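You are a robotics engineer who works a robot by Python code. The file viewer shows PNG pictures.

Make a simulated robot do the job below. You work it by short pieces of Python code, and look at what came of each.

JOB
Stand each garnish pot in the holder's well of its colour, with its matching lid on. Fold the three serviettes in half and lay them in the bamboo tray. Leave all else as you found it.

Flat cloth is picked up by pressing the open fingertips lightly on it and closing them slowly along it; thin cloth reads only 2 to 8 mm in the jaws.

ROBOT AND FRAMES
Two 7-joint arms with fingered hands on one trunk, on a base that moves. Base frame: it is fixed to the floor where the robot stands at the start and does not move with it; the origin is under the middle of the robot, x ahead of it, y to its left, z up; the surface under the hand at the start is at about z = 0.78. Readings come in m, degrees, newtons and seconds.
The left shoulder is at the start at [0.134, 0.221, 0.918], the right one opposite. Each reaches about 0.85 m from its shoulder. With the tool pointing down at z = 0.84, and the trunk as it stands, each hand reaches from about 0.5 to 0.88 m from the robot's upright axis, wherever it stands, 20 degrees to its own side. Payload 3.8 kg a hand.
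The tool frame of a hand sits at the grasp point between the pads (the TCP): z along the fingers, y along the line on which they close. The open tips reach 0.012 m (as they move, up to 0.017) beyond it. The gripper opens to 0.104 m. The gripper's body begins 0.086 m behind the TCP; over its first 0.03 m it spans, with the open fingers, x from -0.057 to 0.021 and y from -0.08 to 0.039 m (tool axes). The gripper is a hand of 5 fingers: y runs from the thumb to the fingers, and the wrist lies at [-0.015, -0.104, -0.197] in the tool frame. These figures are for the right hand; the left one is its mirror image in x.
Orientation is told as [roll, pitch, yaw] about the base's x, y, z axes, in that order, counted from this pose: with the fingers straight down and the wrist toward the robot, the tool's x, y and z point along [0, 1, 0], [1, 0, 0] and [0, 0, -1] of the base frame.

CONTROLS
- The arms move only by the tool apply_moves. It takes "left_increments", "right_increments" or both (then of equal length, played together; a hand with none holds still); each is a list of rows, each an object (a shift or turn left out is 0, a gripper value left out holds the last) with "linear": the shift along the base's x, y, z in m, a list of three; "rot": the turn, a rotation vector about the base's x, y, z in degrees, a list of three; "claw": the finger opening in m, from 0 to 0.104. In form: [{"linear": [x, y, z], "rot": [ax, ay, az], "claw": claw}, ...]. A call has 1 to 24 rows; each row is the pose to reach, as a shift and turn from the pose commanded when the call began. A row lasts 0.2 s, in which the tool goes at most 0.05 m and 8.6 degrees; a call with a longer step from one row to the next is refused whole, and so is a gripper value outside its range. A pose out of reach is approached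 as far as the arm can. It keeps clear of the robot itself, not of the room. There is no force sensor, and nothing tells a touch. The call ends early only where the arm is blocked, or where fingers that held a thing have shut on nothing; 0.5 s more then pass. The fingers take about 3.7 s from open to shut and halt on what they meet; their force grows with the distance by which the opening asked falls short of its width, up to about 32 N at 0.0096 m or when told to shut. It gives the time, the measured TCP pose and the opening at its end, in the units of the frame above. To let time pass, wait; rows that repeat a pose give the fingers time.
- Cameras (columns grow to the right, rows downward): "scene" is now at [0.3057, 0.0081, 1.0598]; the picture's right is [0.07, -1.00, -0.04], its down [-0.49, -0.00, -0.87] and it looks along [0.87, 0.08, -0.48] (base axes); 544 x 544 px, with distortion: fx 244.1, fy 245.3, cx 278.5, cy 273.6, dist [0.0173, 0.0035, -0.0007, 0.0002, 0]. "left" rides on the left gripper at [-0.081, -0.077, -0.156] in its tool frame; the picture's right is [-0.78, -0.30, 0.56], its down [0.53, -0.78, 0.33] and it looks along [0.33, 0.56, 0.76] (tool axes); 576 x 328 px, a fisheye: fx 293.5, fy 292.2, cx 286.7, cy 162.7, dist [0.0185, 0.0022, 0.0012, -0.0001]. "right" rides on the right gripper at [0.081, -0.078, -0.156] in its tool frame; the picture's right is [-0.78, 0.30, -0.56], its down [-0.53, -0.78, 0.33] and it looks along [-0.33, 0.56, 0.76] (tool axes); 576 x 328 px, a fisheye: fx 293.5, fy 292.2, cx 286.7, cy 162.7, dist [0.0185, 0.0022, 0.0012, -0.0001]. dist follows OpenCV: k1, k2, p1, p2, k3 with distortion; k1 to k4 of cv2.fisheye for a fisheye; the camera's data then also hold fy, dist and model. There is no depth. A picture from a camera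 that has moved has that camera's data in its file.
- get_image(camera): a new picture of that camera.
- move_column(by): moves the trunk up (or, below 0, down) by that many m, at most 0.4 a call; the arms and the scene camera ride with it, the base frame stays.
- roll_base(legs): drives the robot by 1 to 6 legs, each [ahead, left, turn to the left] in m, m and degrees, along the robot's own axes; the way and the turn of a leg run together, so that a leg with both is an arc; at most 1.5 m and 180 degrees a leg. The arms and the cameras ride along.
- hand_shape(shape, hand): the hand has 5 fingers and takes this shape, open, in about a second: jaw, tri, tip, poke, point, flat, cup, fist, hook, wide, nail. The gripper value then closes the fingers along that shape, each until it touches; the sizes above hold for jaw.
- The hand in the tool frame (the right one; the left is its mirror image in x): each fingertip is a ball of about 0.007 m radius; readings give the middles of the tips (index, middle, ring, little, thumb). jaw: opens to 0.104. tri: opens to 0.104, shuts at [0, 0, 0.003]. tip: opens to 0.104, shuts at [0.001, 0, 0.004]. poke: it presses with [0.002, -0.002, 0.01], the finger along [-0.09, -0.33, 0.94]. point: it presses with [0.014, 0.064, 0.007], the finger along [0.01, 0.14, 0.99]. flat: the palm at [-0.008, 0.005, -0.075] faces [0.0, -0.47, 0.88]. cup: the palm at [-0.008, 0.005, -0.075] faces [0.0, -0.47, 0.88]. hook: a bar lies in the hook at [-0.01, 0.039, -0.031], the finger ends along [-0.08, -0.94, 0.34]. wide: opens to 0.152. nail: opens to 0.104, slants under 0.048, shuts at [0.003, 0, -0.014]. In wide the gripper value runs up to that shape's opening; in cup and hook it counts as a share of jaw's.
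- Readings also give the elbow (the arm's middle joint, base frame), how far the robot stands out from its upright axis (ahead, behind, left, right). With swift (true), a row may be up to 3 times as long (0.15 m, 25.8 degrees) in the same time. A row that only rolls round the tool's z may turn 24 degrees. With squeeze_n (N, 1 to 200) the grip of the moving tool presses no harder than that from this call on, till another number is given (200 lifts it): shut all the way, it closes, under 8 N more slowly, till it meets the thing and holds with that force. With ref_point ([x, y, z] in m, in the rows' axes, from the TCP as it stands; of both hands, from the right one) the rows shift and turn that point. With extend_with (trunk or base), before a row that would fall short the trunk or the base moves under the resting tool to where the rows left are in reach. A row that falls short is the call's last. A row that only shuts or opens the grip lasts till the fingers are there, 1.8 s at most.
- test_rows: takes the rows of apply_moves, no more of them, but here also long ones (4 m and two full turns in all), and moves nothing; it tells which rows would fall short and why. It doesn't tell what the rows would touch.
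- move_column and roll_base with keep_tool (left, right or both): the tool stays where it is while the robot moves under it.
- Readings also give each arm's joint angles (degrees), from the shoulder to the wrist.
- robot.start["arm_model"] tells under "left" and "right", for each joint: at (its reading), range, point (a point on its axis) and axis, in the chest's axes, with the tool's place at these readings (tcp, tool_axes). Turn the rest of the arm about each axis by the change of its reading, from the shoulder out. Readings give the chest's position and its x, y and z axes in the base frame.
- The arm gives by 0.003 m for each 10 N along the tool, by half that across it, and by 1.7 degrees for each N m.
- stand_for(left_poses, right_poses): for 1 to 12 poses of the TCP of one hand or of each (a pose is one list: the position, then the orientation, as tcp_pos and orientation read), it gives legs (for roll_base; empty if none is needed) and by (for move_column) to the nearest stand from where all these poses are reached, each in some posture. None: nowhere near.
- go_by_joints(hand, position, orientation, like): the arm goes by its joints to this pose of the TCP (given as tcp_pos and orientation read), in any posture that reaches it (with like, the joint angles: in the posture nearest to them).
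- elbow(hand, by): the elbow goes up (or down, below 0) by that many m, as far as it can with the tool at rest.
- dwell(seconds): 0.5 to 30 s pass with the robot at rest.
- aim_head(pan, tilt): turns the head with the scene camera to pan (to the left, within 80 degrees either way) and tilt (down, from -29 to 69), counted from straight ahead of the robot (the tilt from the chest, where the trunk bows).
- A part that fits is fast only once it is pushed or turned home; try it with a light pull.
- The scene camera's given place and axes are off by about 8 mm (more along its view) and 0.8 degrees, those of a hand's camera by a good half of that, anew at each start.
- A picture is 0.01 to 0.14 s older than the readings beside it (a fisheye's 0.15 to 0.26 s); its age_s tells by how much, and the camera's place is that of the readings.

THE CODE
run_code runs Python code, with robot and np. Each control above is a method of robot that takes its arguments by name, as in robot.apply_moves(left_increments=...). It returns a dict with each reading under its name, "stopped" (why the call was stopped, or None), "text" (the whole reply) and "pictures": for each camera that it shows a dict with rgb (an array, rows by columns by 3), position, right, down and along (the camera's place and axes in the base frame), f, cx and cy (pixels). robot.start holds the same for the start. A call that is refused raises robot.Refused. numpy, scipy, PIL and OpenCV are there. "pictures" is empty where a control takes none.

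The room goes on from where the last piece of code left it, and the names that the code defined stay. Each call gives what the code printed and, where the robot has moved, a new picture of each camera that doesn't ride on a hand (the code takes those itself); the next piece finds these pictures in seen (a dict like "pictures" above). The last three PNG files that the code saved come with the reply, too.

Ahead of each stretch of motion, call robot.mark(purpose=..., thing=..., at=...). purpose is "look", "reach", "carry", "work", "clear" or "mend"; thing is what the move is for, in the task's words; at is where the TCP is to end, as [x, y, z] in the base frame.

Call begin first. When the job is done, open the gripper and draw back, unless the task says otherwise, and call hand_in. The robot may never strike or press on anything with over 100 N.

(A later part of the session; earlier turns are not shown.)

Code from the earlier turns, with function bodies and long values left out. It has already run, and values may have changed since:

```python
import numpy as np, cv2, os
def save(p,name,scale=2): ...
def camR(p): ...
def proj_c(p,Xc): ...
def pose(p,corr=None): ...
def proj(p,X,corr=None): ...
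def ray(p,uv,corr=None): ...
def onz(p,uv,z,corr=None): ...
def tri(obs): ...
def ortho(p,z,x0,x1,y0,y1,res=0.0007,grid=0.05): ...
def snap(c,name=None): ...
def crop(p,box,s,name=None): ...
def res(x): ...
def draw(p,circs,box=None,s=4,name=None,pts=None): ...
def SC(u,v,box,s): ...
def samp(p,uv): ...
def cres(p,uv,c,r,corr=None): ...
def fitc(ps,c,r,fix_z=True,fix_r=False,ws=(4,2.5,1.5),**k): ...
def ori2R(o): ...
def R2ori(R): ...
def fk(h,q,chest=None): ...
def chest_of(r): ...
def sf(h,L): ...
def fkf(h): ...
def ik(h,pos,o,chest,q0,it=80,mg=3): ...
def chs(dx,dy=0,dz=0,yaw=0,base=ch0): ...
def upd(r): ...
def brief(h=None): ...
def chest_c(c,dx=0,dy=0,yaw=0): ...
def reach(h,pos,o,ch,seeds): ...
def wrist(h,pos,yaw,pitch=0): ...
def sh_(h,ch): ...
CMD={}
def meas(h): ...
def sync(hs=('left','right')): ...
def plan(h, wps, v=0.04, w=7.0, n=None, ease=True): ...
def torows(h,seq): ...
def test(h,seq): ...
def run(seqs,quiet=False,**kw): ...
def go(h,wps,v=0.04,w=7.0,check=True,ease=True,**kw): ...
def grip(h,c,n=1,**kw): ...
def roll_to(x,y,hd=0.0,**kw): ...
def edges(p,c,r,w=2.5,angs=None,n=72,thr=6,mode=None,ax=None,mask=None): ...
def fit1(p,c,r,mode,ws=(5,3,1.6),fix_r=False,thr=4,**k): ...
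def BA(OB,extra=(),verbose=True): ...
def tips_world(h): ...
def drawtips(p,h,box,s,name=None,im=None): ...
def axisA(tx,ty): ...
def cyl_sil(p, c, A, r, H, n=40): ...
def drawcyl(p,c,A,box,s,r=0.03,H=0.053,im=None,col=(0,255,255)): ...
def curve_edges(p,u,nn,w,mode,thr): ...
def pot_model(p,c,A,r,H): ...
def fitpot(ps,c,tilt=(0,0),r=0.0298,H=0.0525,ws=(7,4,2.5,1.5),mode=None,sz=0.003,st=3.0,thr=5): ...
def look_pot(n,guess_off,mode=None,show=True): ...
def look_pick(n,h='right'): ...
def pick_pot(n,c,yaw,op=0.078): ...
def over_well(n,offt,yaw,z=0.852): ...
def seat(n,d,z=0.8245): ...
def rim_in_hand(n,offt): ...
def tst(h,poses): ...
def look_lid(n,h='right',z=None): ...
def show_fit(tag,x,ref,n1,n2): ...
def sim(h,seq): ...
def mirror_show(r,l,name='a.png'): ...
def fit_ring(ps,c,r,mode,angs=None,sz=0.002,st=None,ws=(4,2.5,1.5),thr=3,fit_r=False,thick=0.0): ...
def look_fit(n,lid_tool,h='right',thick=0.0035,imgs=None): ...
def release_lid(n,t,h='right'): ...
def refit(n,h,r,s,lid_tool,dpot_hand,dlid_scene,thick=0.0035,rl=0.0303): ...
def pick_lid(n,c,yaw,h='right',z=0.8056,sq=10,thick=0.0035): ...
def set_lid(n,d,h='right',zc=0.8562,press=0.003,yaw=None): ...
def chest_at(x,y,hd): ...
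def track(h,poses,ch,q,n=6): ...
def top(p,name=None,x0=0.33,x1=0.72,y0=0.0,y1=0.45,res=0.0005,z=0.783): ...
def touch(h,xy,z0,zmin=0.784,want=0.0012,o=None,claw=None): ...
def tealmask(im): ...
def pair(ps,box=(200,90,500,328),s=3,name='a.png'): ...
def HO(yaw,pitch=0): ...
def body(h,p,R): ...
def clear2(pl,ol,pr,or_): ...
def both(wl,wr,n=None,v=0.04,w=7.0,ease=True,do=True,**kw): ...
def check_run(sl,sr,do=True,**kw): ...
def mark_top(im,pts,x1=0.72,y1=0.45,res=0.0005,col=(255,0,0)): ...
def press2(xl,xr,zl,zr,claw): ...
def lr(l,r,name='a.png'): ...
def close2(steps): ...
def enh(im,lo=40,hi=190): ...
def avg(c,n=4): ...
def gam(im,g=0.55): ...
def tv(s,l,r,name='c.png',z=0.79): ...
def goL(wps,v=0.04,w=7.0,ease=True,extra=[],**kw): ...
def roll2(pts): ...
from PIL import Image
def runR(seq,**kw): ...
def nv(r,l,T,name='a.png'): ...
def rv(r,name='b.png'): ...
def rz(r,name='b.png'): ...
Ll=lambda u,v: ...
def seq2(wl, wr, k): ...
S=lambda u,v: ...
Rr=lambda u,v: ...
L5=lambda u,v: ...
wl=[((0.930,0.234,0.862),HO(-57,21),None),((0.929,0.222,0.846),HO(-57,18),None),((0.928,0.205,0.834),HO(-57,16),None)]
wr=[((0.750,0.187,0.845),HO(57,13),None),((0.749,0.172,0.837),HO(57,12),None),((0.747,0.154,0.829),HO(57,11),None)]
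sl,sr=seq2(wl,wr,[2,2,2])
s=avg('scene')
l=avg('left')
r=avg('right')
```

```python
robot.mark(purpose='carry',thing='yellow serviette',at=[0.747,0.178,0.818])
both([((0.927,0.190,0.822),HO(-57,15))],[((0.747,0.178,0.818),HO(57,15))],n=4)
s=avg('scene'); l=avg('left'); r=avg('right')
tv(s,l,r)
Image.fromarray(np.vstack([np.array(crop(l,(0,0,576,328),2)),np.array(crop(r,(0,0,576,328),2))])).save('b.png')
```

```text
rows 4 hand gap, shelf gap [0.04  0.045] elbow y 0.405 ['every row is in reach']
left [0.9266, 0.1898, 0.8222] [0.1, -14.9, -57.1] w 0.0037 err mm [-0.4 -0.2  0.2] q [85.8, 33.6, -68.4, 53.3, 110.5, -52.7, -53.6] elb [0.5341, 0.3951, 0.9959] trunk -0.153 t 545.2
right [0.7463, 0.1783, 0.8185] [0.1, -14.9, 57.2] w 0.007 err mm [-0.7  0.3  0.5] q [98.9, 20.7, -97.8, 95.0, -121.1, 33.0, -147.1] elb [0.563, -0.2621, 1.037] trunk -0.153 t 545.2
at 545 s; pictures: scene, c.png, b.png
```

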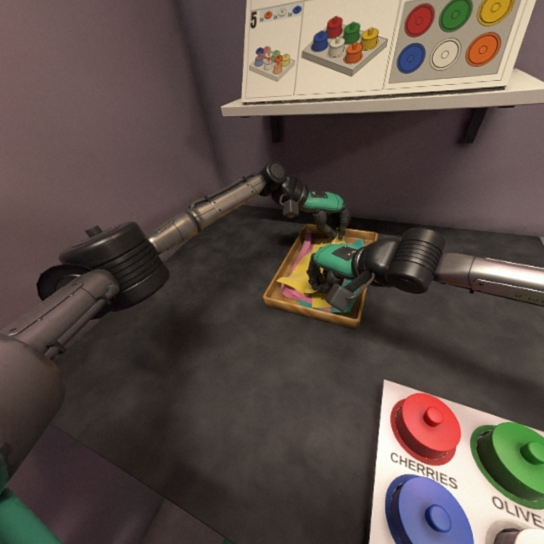

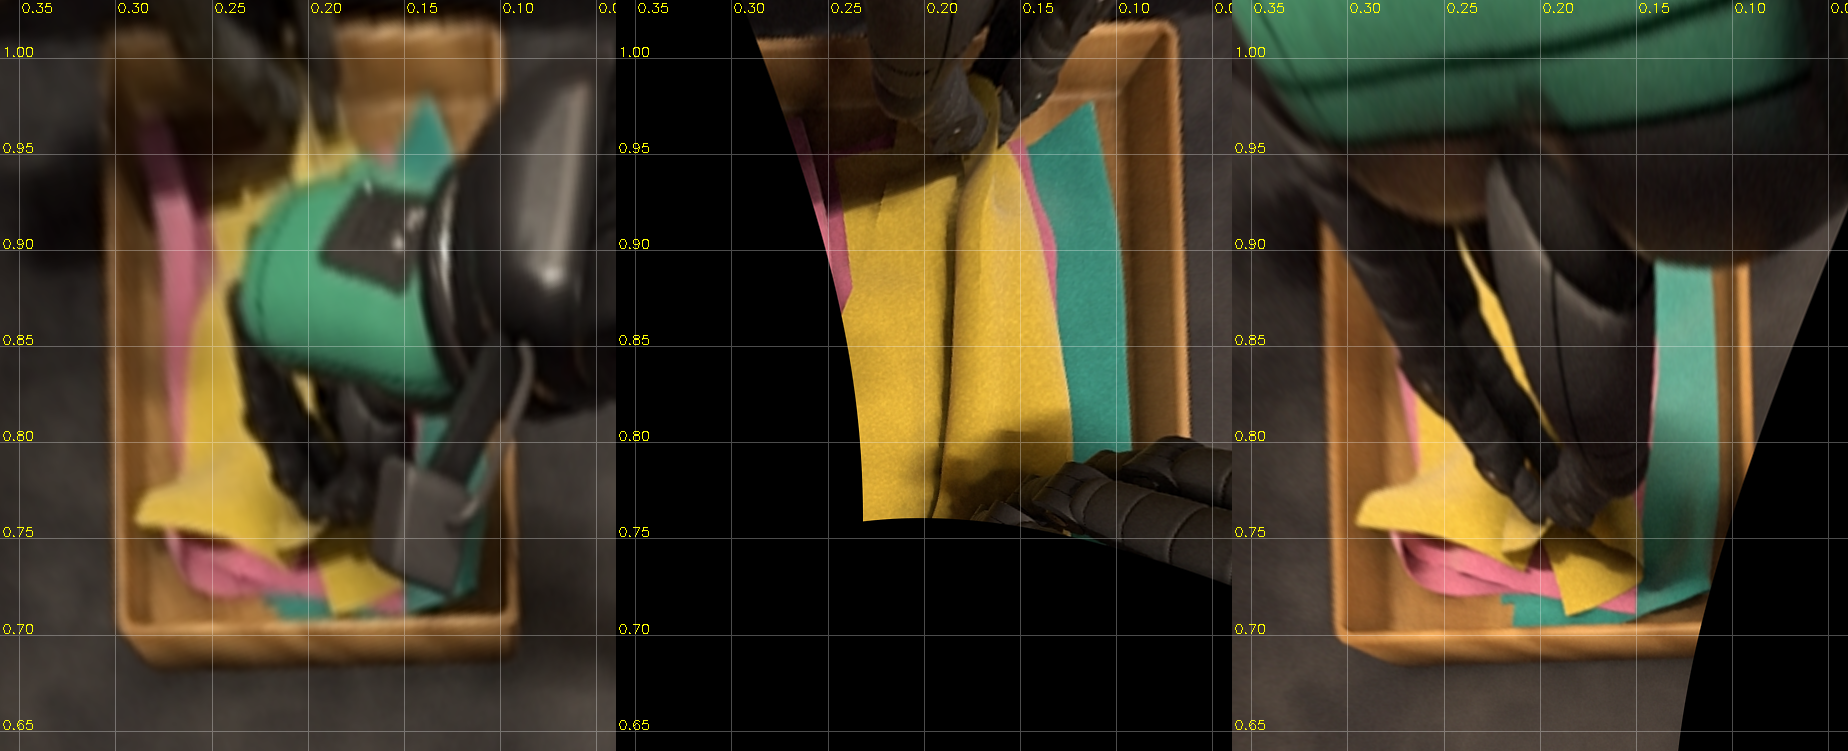

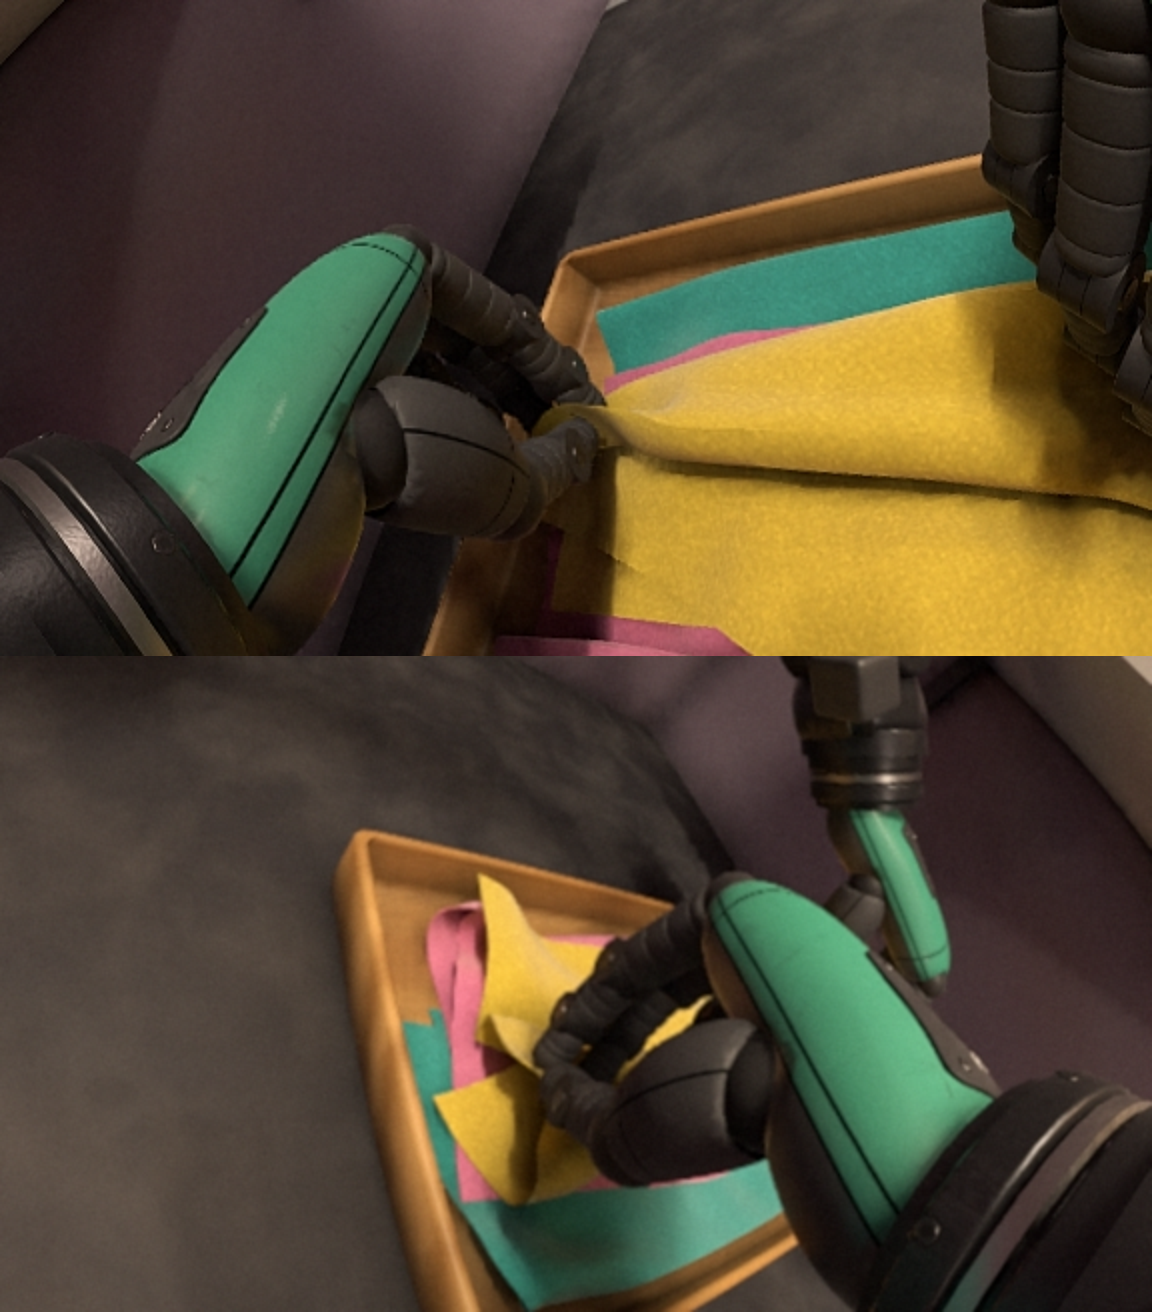

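```python
r=avg('right',8); s=avg('scene',8); l=avg('left',6)
def gridcrop(p,box,sc,name=None,gain=1.0,step=10):
    im=np.array(crop(p,box,sc)).astype(float); im=np.uint8(np.clip(255*(im/255)**(1/gain),0,255)).copy()
    for u in range(int(np.ceil(box[0]/step))*step,box[2],step):
        c=int((u+0.5-box[0])*sc); cv2.line(im,(c,0),(c,8),(0,255,255),1); cv2.putText(im,str(u),(c-12,22),0,0.4,(0,255,255),1)
    for v in range(int(np.ceil(box[1]/step))*step,box[3],step):
        c=int((v+0.5-box[1])*sc); cv2.line(im,(0,c),(8,c),(0,255,255),1); cv2.putText(im,str(v),(10,c+4),0,0.4,(0,255,255),1)
    if name: Image.fromarray(im).save(name)
    return im
gridcrop(r,(180,95,340,300),6,'a.png',1.3)
gridcrop(s,(260,255,350,320),13,'b.png',1.3,5)
gridcrop(l,(250,110,576,328),4,'c.png',1.3,20)
print(tips_world('right').round(4))
```

```text
[[0.7474 0.1905 0.8175]
 [0.7616 0.1806 0.8179]
 [0.774  0.1689 0.8199]
 [0.785  0.1603 0.8323]
 [0.7459 0.1789 0.8183]]
at 545 s; pictures: a.png, b.png, c.png
```

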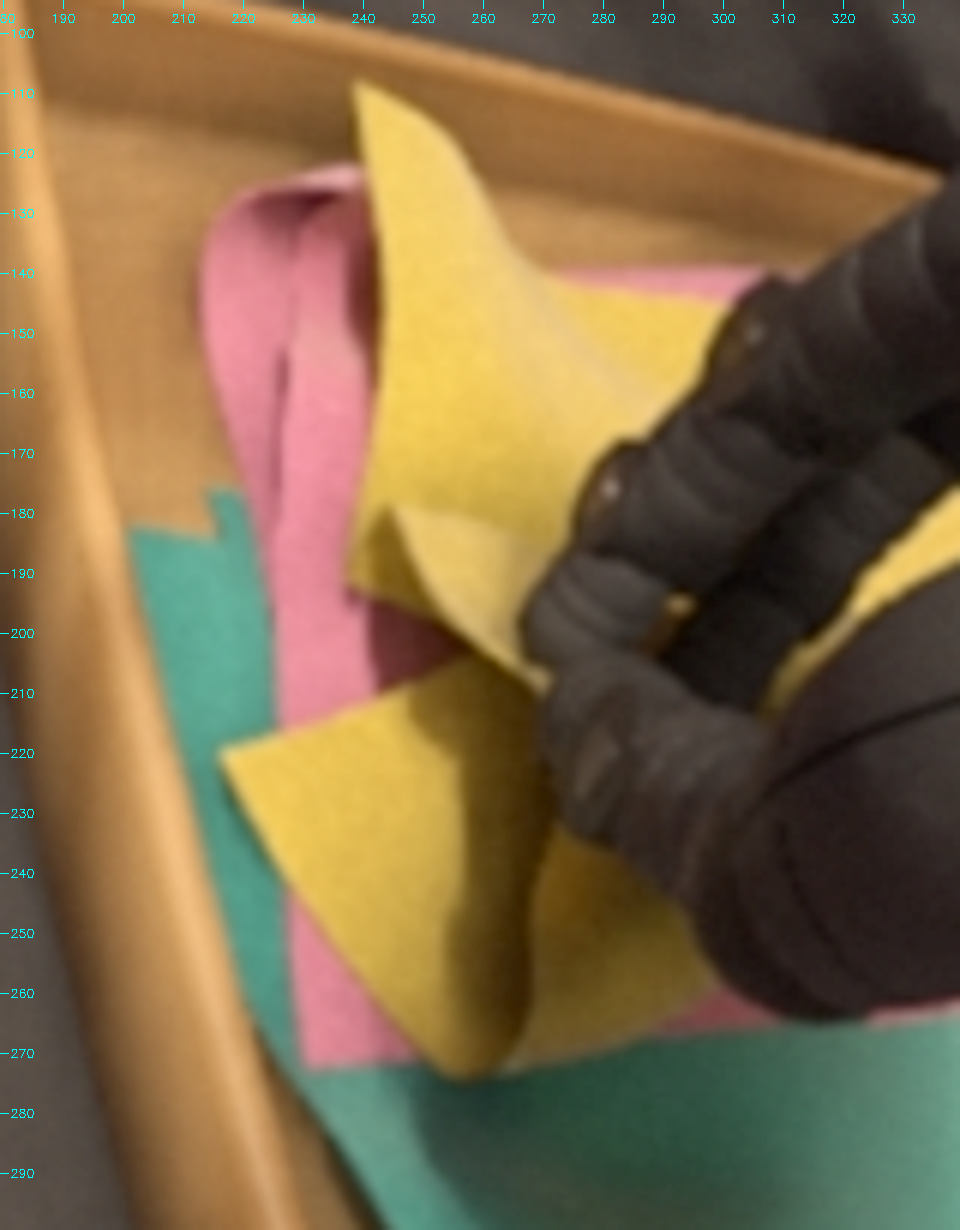

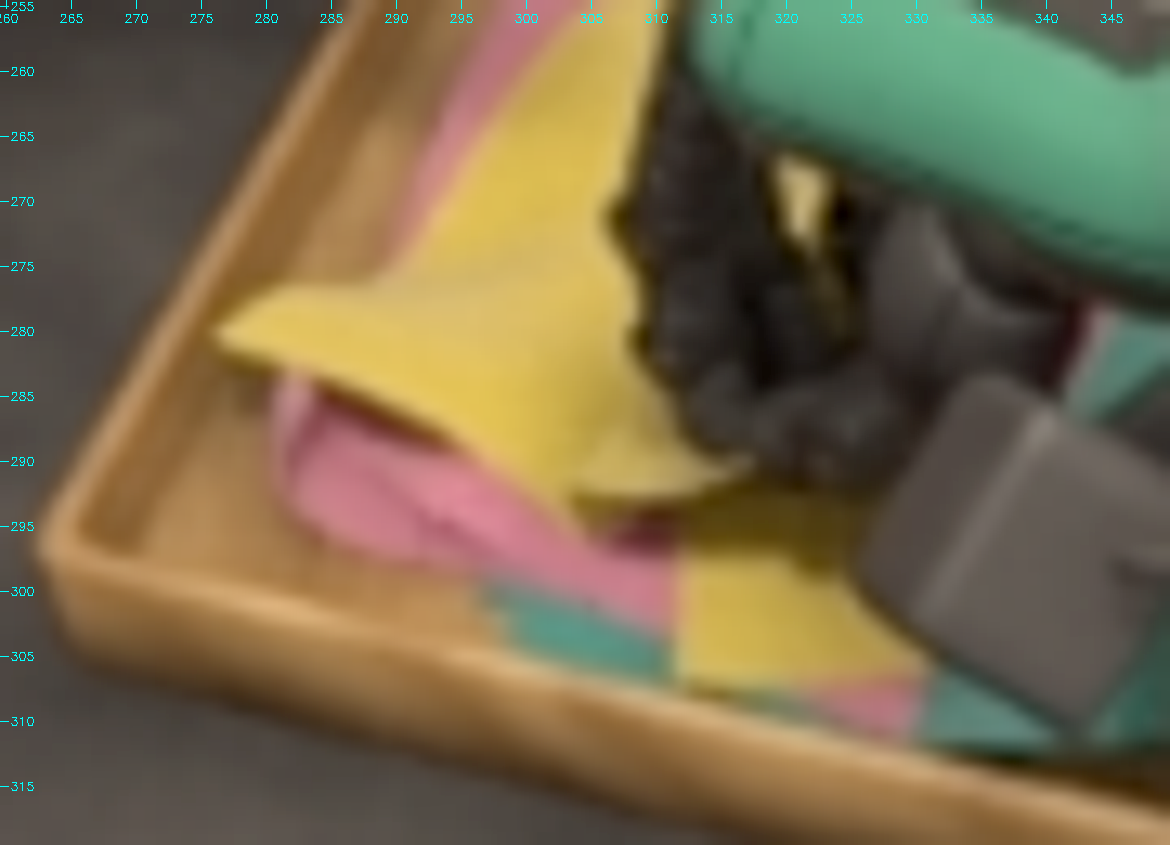

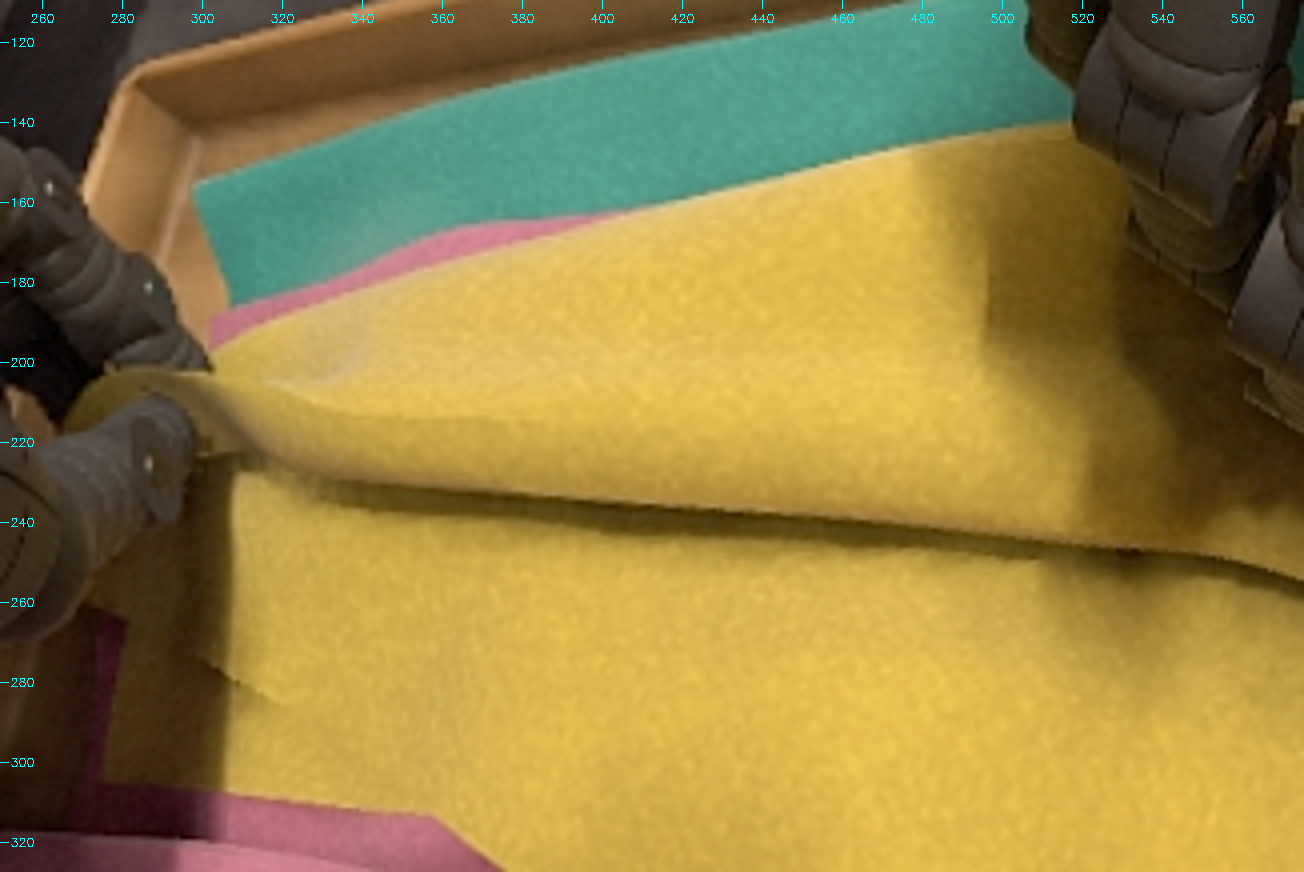

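```python
for nm,a,b in [('crest end',(244,179),(304,292)),('NL',(238.5,108),(276,280.5)),('NR',(216,220),(311.5,307)),('pinkNR',(230,272),(329.5,311.5)),('valley',(237,191),(304.5,295.5)),('teal',(201,182.5),(298,304))]:
    print(nm,tri([(r,a),(s,b)]))
for z in (0.79,0.80,0.805,0.81,0.815):
    print(z,'L crest',onz(l,[(440,239),(520,246),(570,254)],z).round(3).tolist(),'R crest',onz(r,[(244,179),(260,181),(274,184)],z).round(3).tolist())
    print('   L belly',onz(l,[(440,154),(480,145),(515,140)],z).round(3).tolist(),'R belly',onz(r,[(257,275),(280,268),(298,260)],z).round(3).tolist())
```

```text
crest end (array([0.7296, 0.2098, 0.8068]), [[0.9, -0.4], [-0.0, 0.3]])
NL (array([0.7472, 0.2836, 0.8016]), [[0.5, -0.1], [-0.0, 0.2]])
NR (array([0.7108, 0.187 , 0.7892]), [[0.2, -0.3], [0.1, 0.1]])
pinkNR (array([0.7083, 0.1494, 0.7941]), [[0.1, 1.1], [-0.3, -0.1]])
valley (array([0.7374, 0.2118, 0.7861]), [[1.4, -0.9], [0.0, 0.6]])
teal (array([0.7043, 0.2138, 0.7933]), [[1.7, -1.7], [0.2, 0.8]])
0.79 L crest [[0.838, 0.188, 0.79], [0.792, 0.191, 0.79], [0.764, 0.196, 0.79]] R crest [[0.742, 0.22, 0.79], [0.758, 0.219, 0.79], [0.772, 0.217, 0.79]]
   L belly [[0.843, 0.129, 0.79], [0.815, 0.126, 0.79], [0.792, 0.125, 0.79]] R belly [[0.73, 0.146, 0.79], [0.751, 0.148, 0.79], [0.771, 0.151, 0.79]]
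0.8 L crest [[0.835, 0.191, 0.8], [0.792, 0.194, 0.8], [0.766, 0.199, 0.8]] R crest [[0.734, 0.214, 0.8], [0.749, 0.213, 0.8], [0.762, 0.211, 0.8]]
   L belly [[0.84, 0.136, 0.8], [0.814, 0.133, 0.8], [0.792, 0.132, 0.8]] R belly [[0.723, 0.145, 0.8], [0.743, 0.146, 0.8], [0.761, 0.149, 0.8]]
0.805 L crest [[0.834, 0.193, 0.805], [0.792, 0.196, 0.805], [0.767, 0.2, 0.805]] R crest [[0.73, 0.211, 0.805], [0.744, 0.21, 0.805], [0.757, 0.208, 0.805]]
   L belly [[0.839, 0.14, 0.805], [0.814, 0.136, 0.805], [0.792, 0.135, 0.805]] R belly [[0.719, 0.144, 0.805], [0.738, 0.145, 0.805], [0.756, 0.148, 0.805]]
0.81 L crest [[0.833, 0.194, 0.81], [0.792, 0.198, 0.81], [0.768, 0.202, 0.81]] R crest [[0.726, 0.207, 0.81], [0.74, 0.207, 0.81], [0.752, 0.205, 0.81]]
   L belly [[0.837, 0.143, 0.81], [0.813, 0.14, 0.81], [0.792, 0.139, 0.81]] R belly [[0.716, 0.143, 0.81], [0.734, 0.145, 0.81], [0.751, 0.148, 0.81]]
0.815 L crest [[0.831, 0.196, 0.815], [0.792, 0.199, 0.815], [0.769, 0.203, 0.815]] R crest [[0.722, 0.204, 0.815], [0.735, 0.204, 0.815], [0.747, 0.202, 0.815]]
   L belly [[0.836, 0.146, 0.815], [0.812, 0.143, 0.815], [0.793, 0.143, 0.815]] R belly [[0.712, 0.142, 0.815], [0.73, 0.144, 0.815], [0.746, 0.147, 0.815]]
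at 545 s; pictures: none, as the robot has not moved
```

```python
for o in [HO(61,0),HO(61,3),HO(58,0),HO(63,0)]:
    sq=plan('right',[((0.774,0.195,0.83),o),((0.774,0.195,0.805),o)])
    print(o, robot.test_rows(right_increments=torows('right',sq))['text'].split('\n')[0], [clear2(CMD['left'][0],R2ori(CMD['left'][1]),b[0],R2ori(b[1]))[0] for b in sq])
```

```text
[ 0.  0. 61.] right hand would fall short: row 4 (row 4: joint 7 at its end (1 is at the shoulder); short by 0.011 m and 0.0 degrees; another posture of the arm reaches the last pose; with extend_with the robot looks for a place from which the rows are in reach) [np.float64(0.02), np.float64(0.001), np.float64(0.001), np.float64(0.02)]
[ 0. -3. 61.] every row is in reach [np.float64(0.021), np.float64(0.002), np.float64(0.004), np.float64(0.021)]
[ 0.  0. 58.] every row is in reach [np.float64(0.02), np.float64(0.001), np.float64(0.001), np.float64(0.02)]
[ 0.  0. 63.] right hand would fall short: row 3, 4 (row 3: joint 7 at its end (1 is at the shoulder); short by 0.006 m and 3.0 degrees; another posture of the arm reaches the last pose; with extend_with the robot looks for a place from which the rows are in reach) [np.float64(0.021), np.float64(0.001), np.float64(0.001), np.float64(0.02)]
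at 545 s; pictures: scene
```

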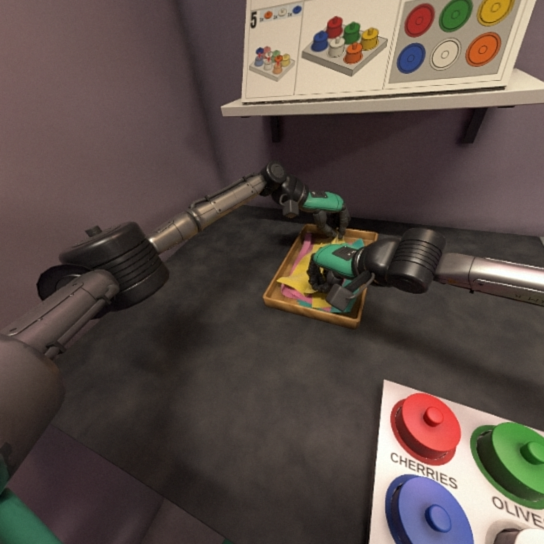

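```python
for ly,lp in [(-57,15),(-62,13),(-65,13)]:
    print(ly,lp)
    sl,sr=both([((0.927,0.192,0.822),HO(ly,lp)),((0.927,0.192,0.822),HO(ly,lp))],[((0.770,0.193,0.823),HO(59,10)),((0.772,0.195,0.806),HO(59,1))],do=False)
    print([clear2(a[0],R2ori(a[1]),b[0],R2ori(b[1]))[0] for a,b in zip(sl,sr)])
    for zz,pp in[(0.86,22),(0.90,29),(0.92,33)]:
        print('  lift',zz,clear2((0.927,0.25,zz),HO(ly,pp),(0.765,0.25,zz),HO(57,15)),clear2((0.927,0.25,zz),HO(ly,pp),(0.765,0.25,zz),HO(57,28)))
```

```text
-57 15
rows 4 hand gap, shelf gap [0.012 0.051] elbow y 0.4 ['every row is in reach']
[np.float64(0.023), np.float64(0.012), np.float64(0.015), np.float64(0.02)]
  lift 0.86 (np.float64(0.022), np.float64(0.04)) (np.float64(0.042), np.float64(0.04))
  lift 0.9 (np.float64(0.027), np.float64(0.032)) (np.float64(0.042), np.float64(0.032))
  lift 0.92 (np.float64(0.032), np.float64(0.031)) (np.float64(0.041), np.float64(0.031))
-62 13
rows 4 hand gap, shelf gap [0.021 0.041] elbow y 0.392 ['every row is in reach']
[np.float64(0.027), np.float64(0.021), np.float64(0.024), np.float64(0.029)]
  lift 0.86 (np.float64(0.035), np.float64(0.033)) (np.float64(0.055), np.float64(0.033))
  lift 0.9 (np.float64(0.041), np.float64(0.022)) (np.float64(0.054), np.float64(0.022))
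  lift 0.92 (np.float64(0.046), np.float64(0.02)) (np.float64(0.054), np.float64(0.02))
-65 13
rows 4 hand gap, shelf gap [0.025 0.039] elbow y 0.389 ['every row is in reach']
[np.float64(0.029), np.float64(0.025), np.float64(0.029), np.float64(0.033)]
  lift 0.86 (np.float64(0.043), np.float64(0.03)) (np.float64(0.063), np.float64(0.03))
  lift 0.9 (np.float64(0.05), np.float64(0.017)) (np.float64(0.062), np.float64(0.017))
  lift 0.92 (np.float64(0.053), np.float64(0.014)) (np.float64(0.063), np.float64(0.014))
at 545 s; pictures: scene
```

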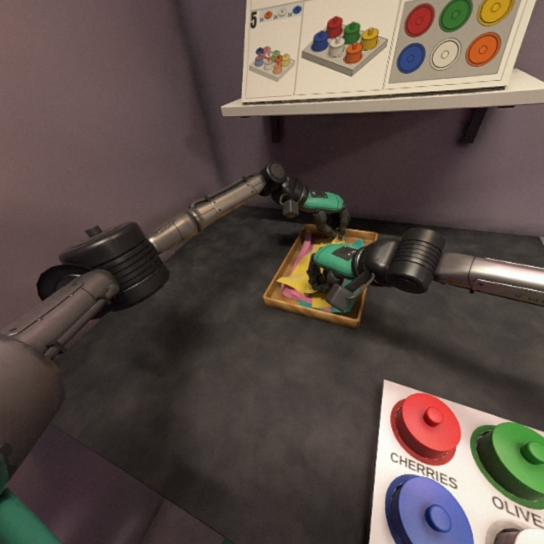

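```python
robot.mark(purpose='mend',thing='yellow serviette',at=[0.772,0.195,0.806])
grip('right',0.022)
both([((0.927,0.191,0.822),HO(-60,14))],[((0.752,0.184,0.827),HO(58,13),0.036),((0.770,0.194,0.826),HO(59,10),0.046)],n=5)
s=avg('scene'); l=avg('left'); r=avg('right')
tv(s,l,r,z=0.80)
gridcrop(r,(180,95,380,300),5,'a.png',1.3)
gridcrop(l,(250,110,576,328),4,'b.png',1.3,20)
print(tips_world('right').round(4))
```

```text
right [0.7464, 0.1782, 0.8185] [0.1, -14.9, 57.2] w 0.0231 err mm [-0.6  0.2  0.5] q [98.9, 20.7, -97.8, 95.0, -121.1, 33.0, -147.1] elb [0.563, -0.2621, 1.037] trunk -0.153 t 546.3
rows 5 hand gap, shelf gap [0.017 0.045] elbow y 0.398 ['every row is in reach']
left [0.9262, 0.1904, 0.8228] [0.2, -13.9, -59.9] w 0.0037 err mm [-0.8 -0.6  0.8] q [86.6, 31.4, -67.9, 49.1, 111.3, -56.3, -57.5] elb [0.5399, 0.3859, 0.999] trunk -0.153 t 547.8
right [0.7699, 0.1939, 0.8271] [0.0, -10.1, 58.7] w 0.0459 err mm [-0.1 -0.1  1.1] q [102.5, 13.4, -98.7, 83.4, -104.3, 35.2, -160.8] elb [0.5708, -0.225, 1.055] trunk -0.153 t 547.8
[[0.7801 0.2231 0.8284]
 [0.7943 0.214  0.829 ]
 [0.8097 0.2047 0.8322]
 [0.8215 0.1962 0.8449]
 [0.7538 0.168  0.8192]]
at 548 s; pictures: scene, c.png, a.png, b.png
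```

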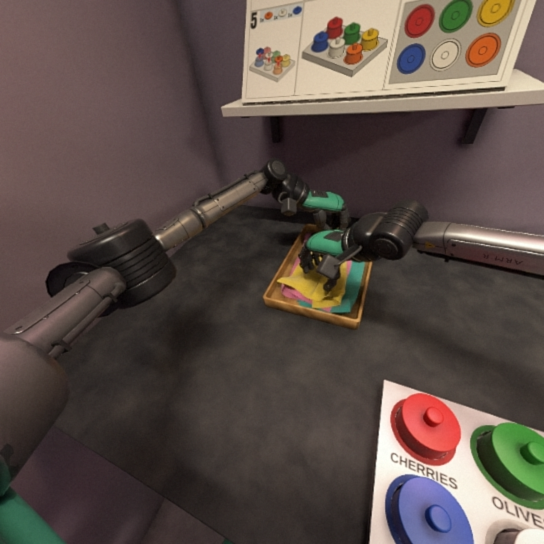

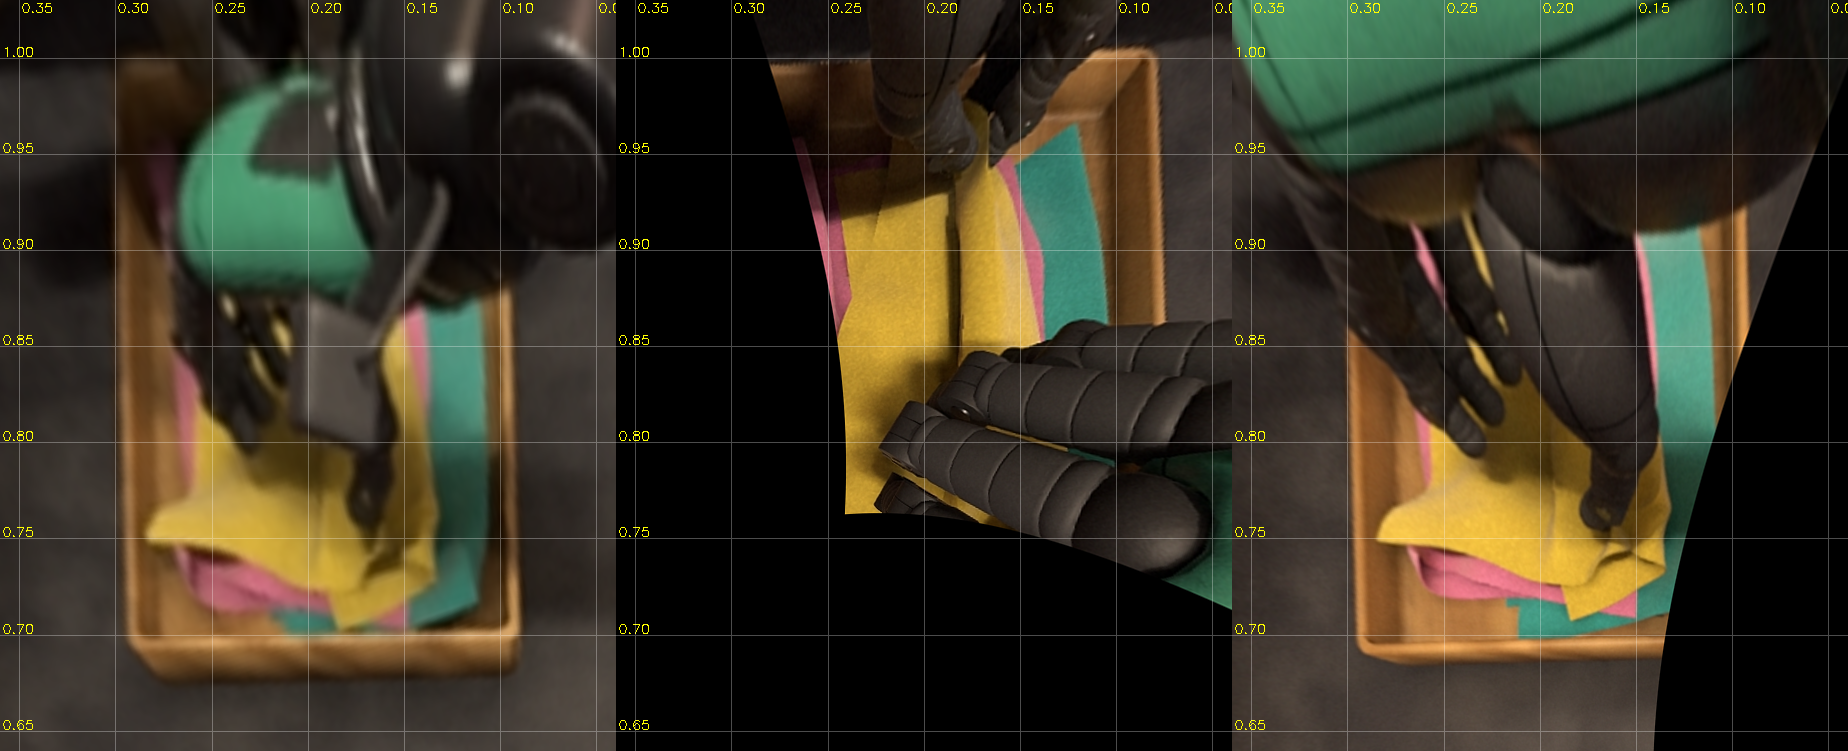

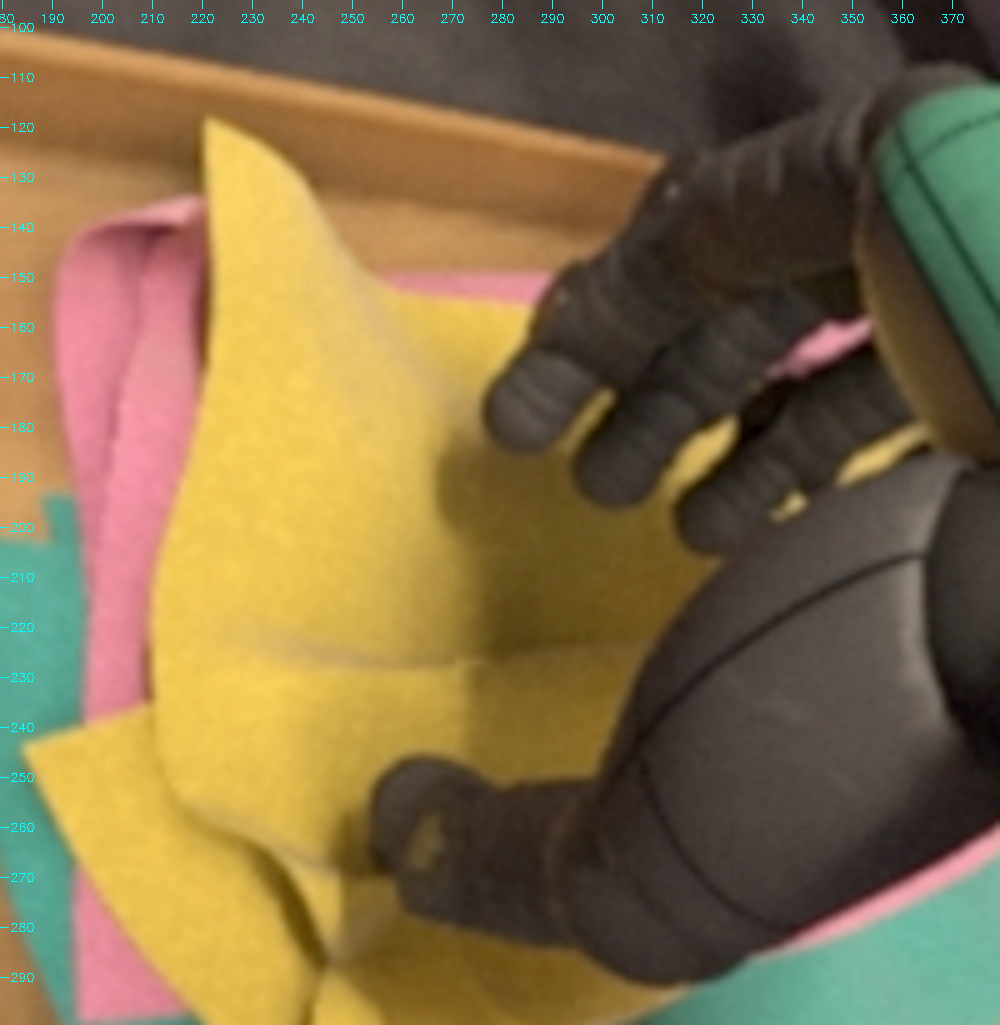

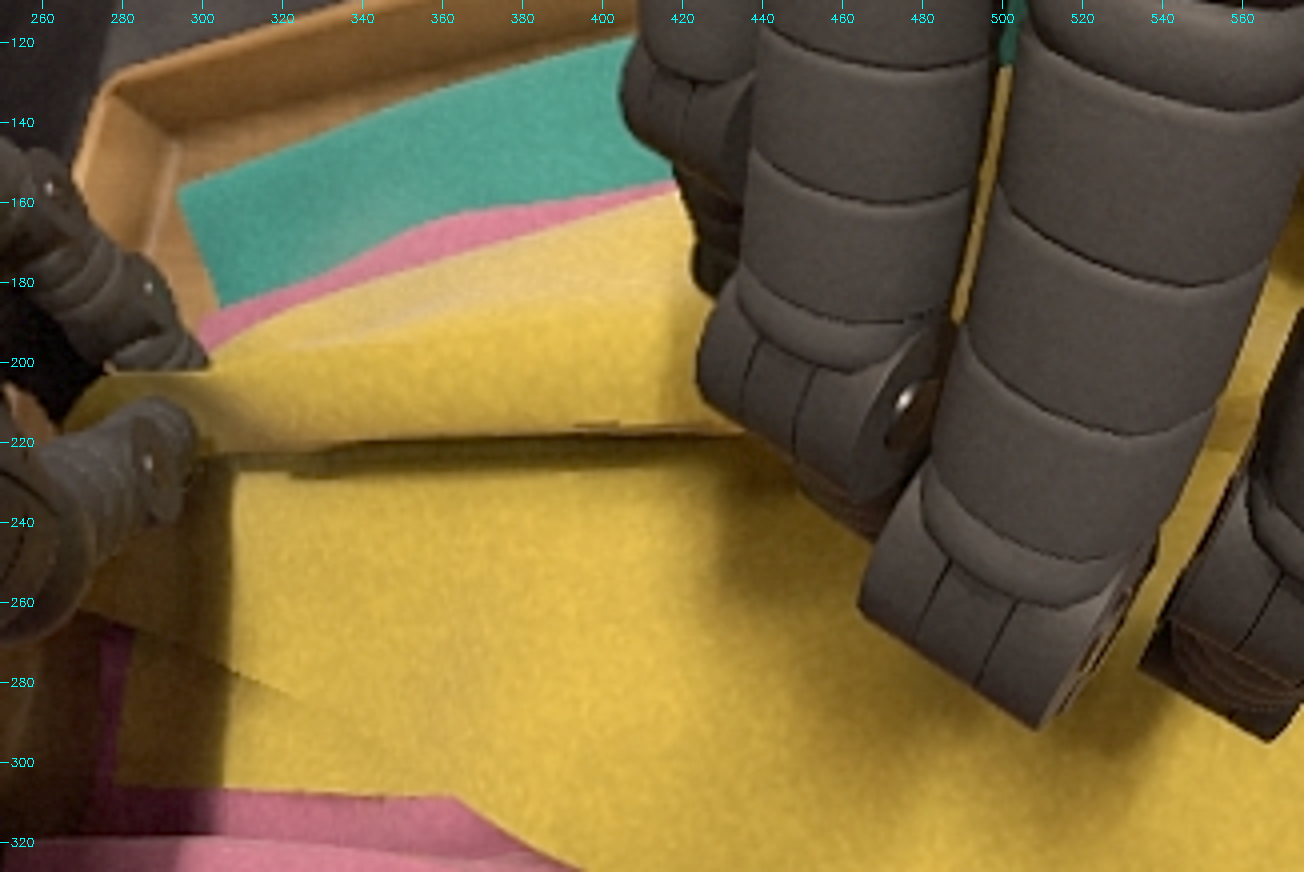

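```python
r=avg('right',8); s=avg('scene',8)
gridcrop(r,(170,180,350,328),7,'a.png',1.2)
gridcrop(s,(265,255,360,320),13,'b.png',1.2,5)
for z in (0.795,0.80,0.805,0.81,0.815):
    print(z,'L crest',onz(l,[(350,219),(400,218),(430,218),(557,222)],z).round(3).tolist(),'R crest',onz(r,[(235,224),(265,228),(300,224)],z).round(3).tolist())
```

```text
0.795 L crest [[0.898, 0.18, 0.795], [0.863, 0.181, 0.795], [0.844, 0.181, 0.795], [0.771, 0.189, 0.795]] R crest [[0.749, 0.198, 0.795], [0.774, 0.194, 0.795], [0.81, 0.195, 0.795]]
0.8 L crest [[0.895, 0.182, 0.8], [0.861, 0.183, 0.8], [0.842, 0.183, 0.8], [0.772, 0.191, 0.8]] R crest [[0.746, 0.196, 0.8], [0.77, 0.192, 0.8], [0.805, 0.194, 0.8]]
0.805 L crest [[0.892, 0.184, 0.805], [0.859, 0.185, 0.805], [0.841, 0.185, 0.805], [0.773, 0.193, 0.805]] R crest [[0.743, 0.195, 0.805], [0.766, 0.191, 0.805], [0.8, 0.193, 0.805]]
0.81 L crest [[0.889, 0.186, 0.81], [0.857, 0.187, 0.81], [0.839, 0.187, 0.81], [0.774, 0.194, 0.81]] R crest [[0.74, 0.193, 0.81], [0.763, 0.19, 0.81], [0.795, 0.191, 0.81]]
0.815 L crest [[0.886, 0.189, 0.815], [0.855, 0.189, 0.815], [0.838, 0.19, 0.815], [0.775, 0.196, 0.815]] R crest [[0.737, 0.192, 0.815], [0.759, 0.188, 0.815], [0.79, 0.19, 0.815]]
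at 548 s; pictures: a.png, b.png
```

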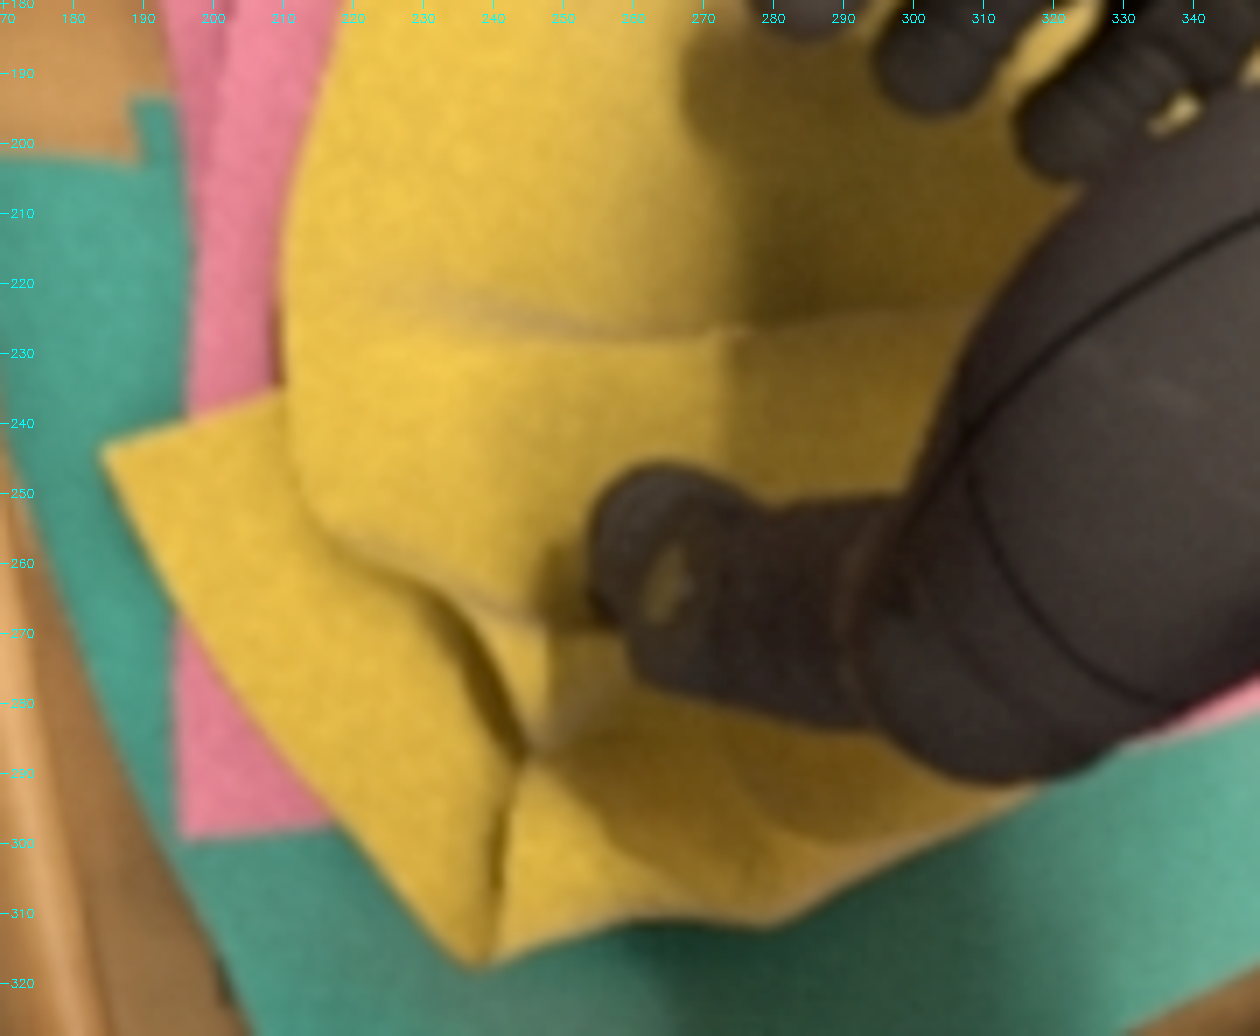

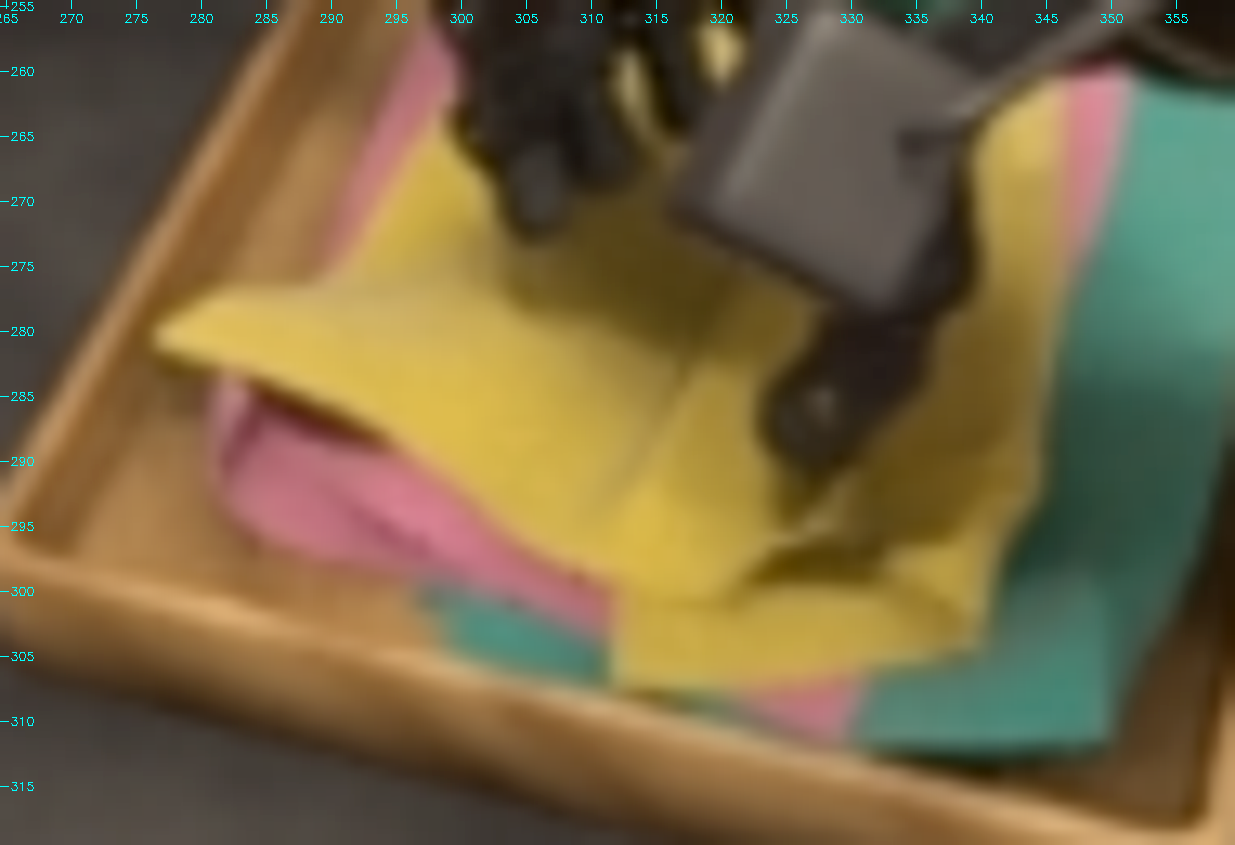

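```python
robot.mark(purpose='reach',thing='yellow serviette',at=[0.776,0.186,0.805])
runR(plan('right',[((0.775,0.187,0.815),HO(58.5,4),0.046),((0.776,0.186,0.805),HO(58,1),0.046)],n=4))
s=avg('scene'); l=avg('left'); r=avg('right')
gridcrop(r,(170,90,380,328),5,'a.png',1.3)
gridcrop(l,(250,110,576,328),4,'b.png',1.3,20)
gridcrop(s,(265,255,360,320),13,'c.png',1.2,5)
print(tips_world('right').round(4))
```

```text
every row is in reach
right [0.7761, 0.1863, 0.8066] [-0.1, -1.1, 57.9] w 0.046 err mm [0.1 0.3 1.6] q [102.5, 8.1, -99.2, 75.0, -96.7, 43.0, -167.5] elb [0.5741, -0.198, 1.0551] trunk -0.153 t 549.0
[[0.7866 0.2152 0.8032]
 [0.8007 0.206  0.8038]
 [0.8163 0.1969 0.807 ]
 [0.829  0.19   0.8198]
 [0.7592 0.1599 0.8036]]
at 549 s; pictures: scene, a.png, b.png, c.png
```

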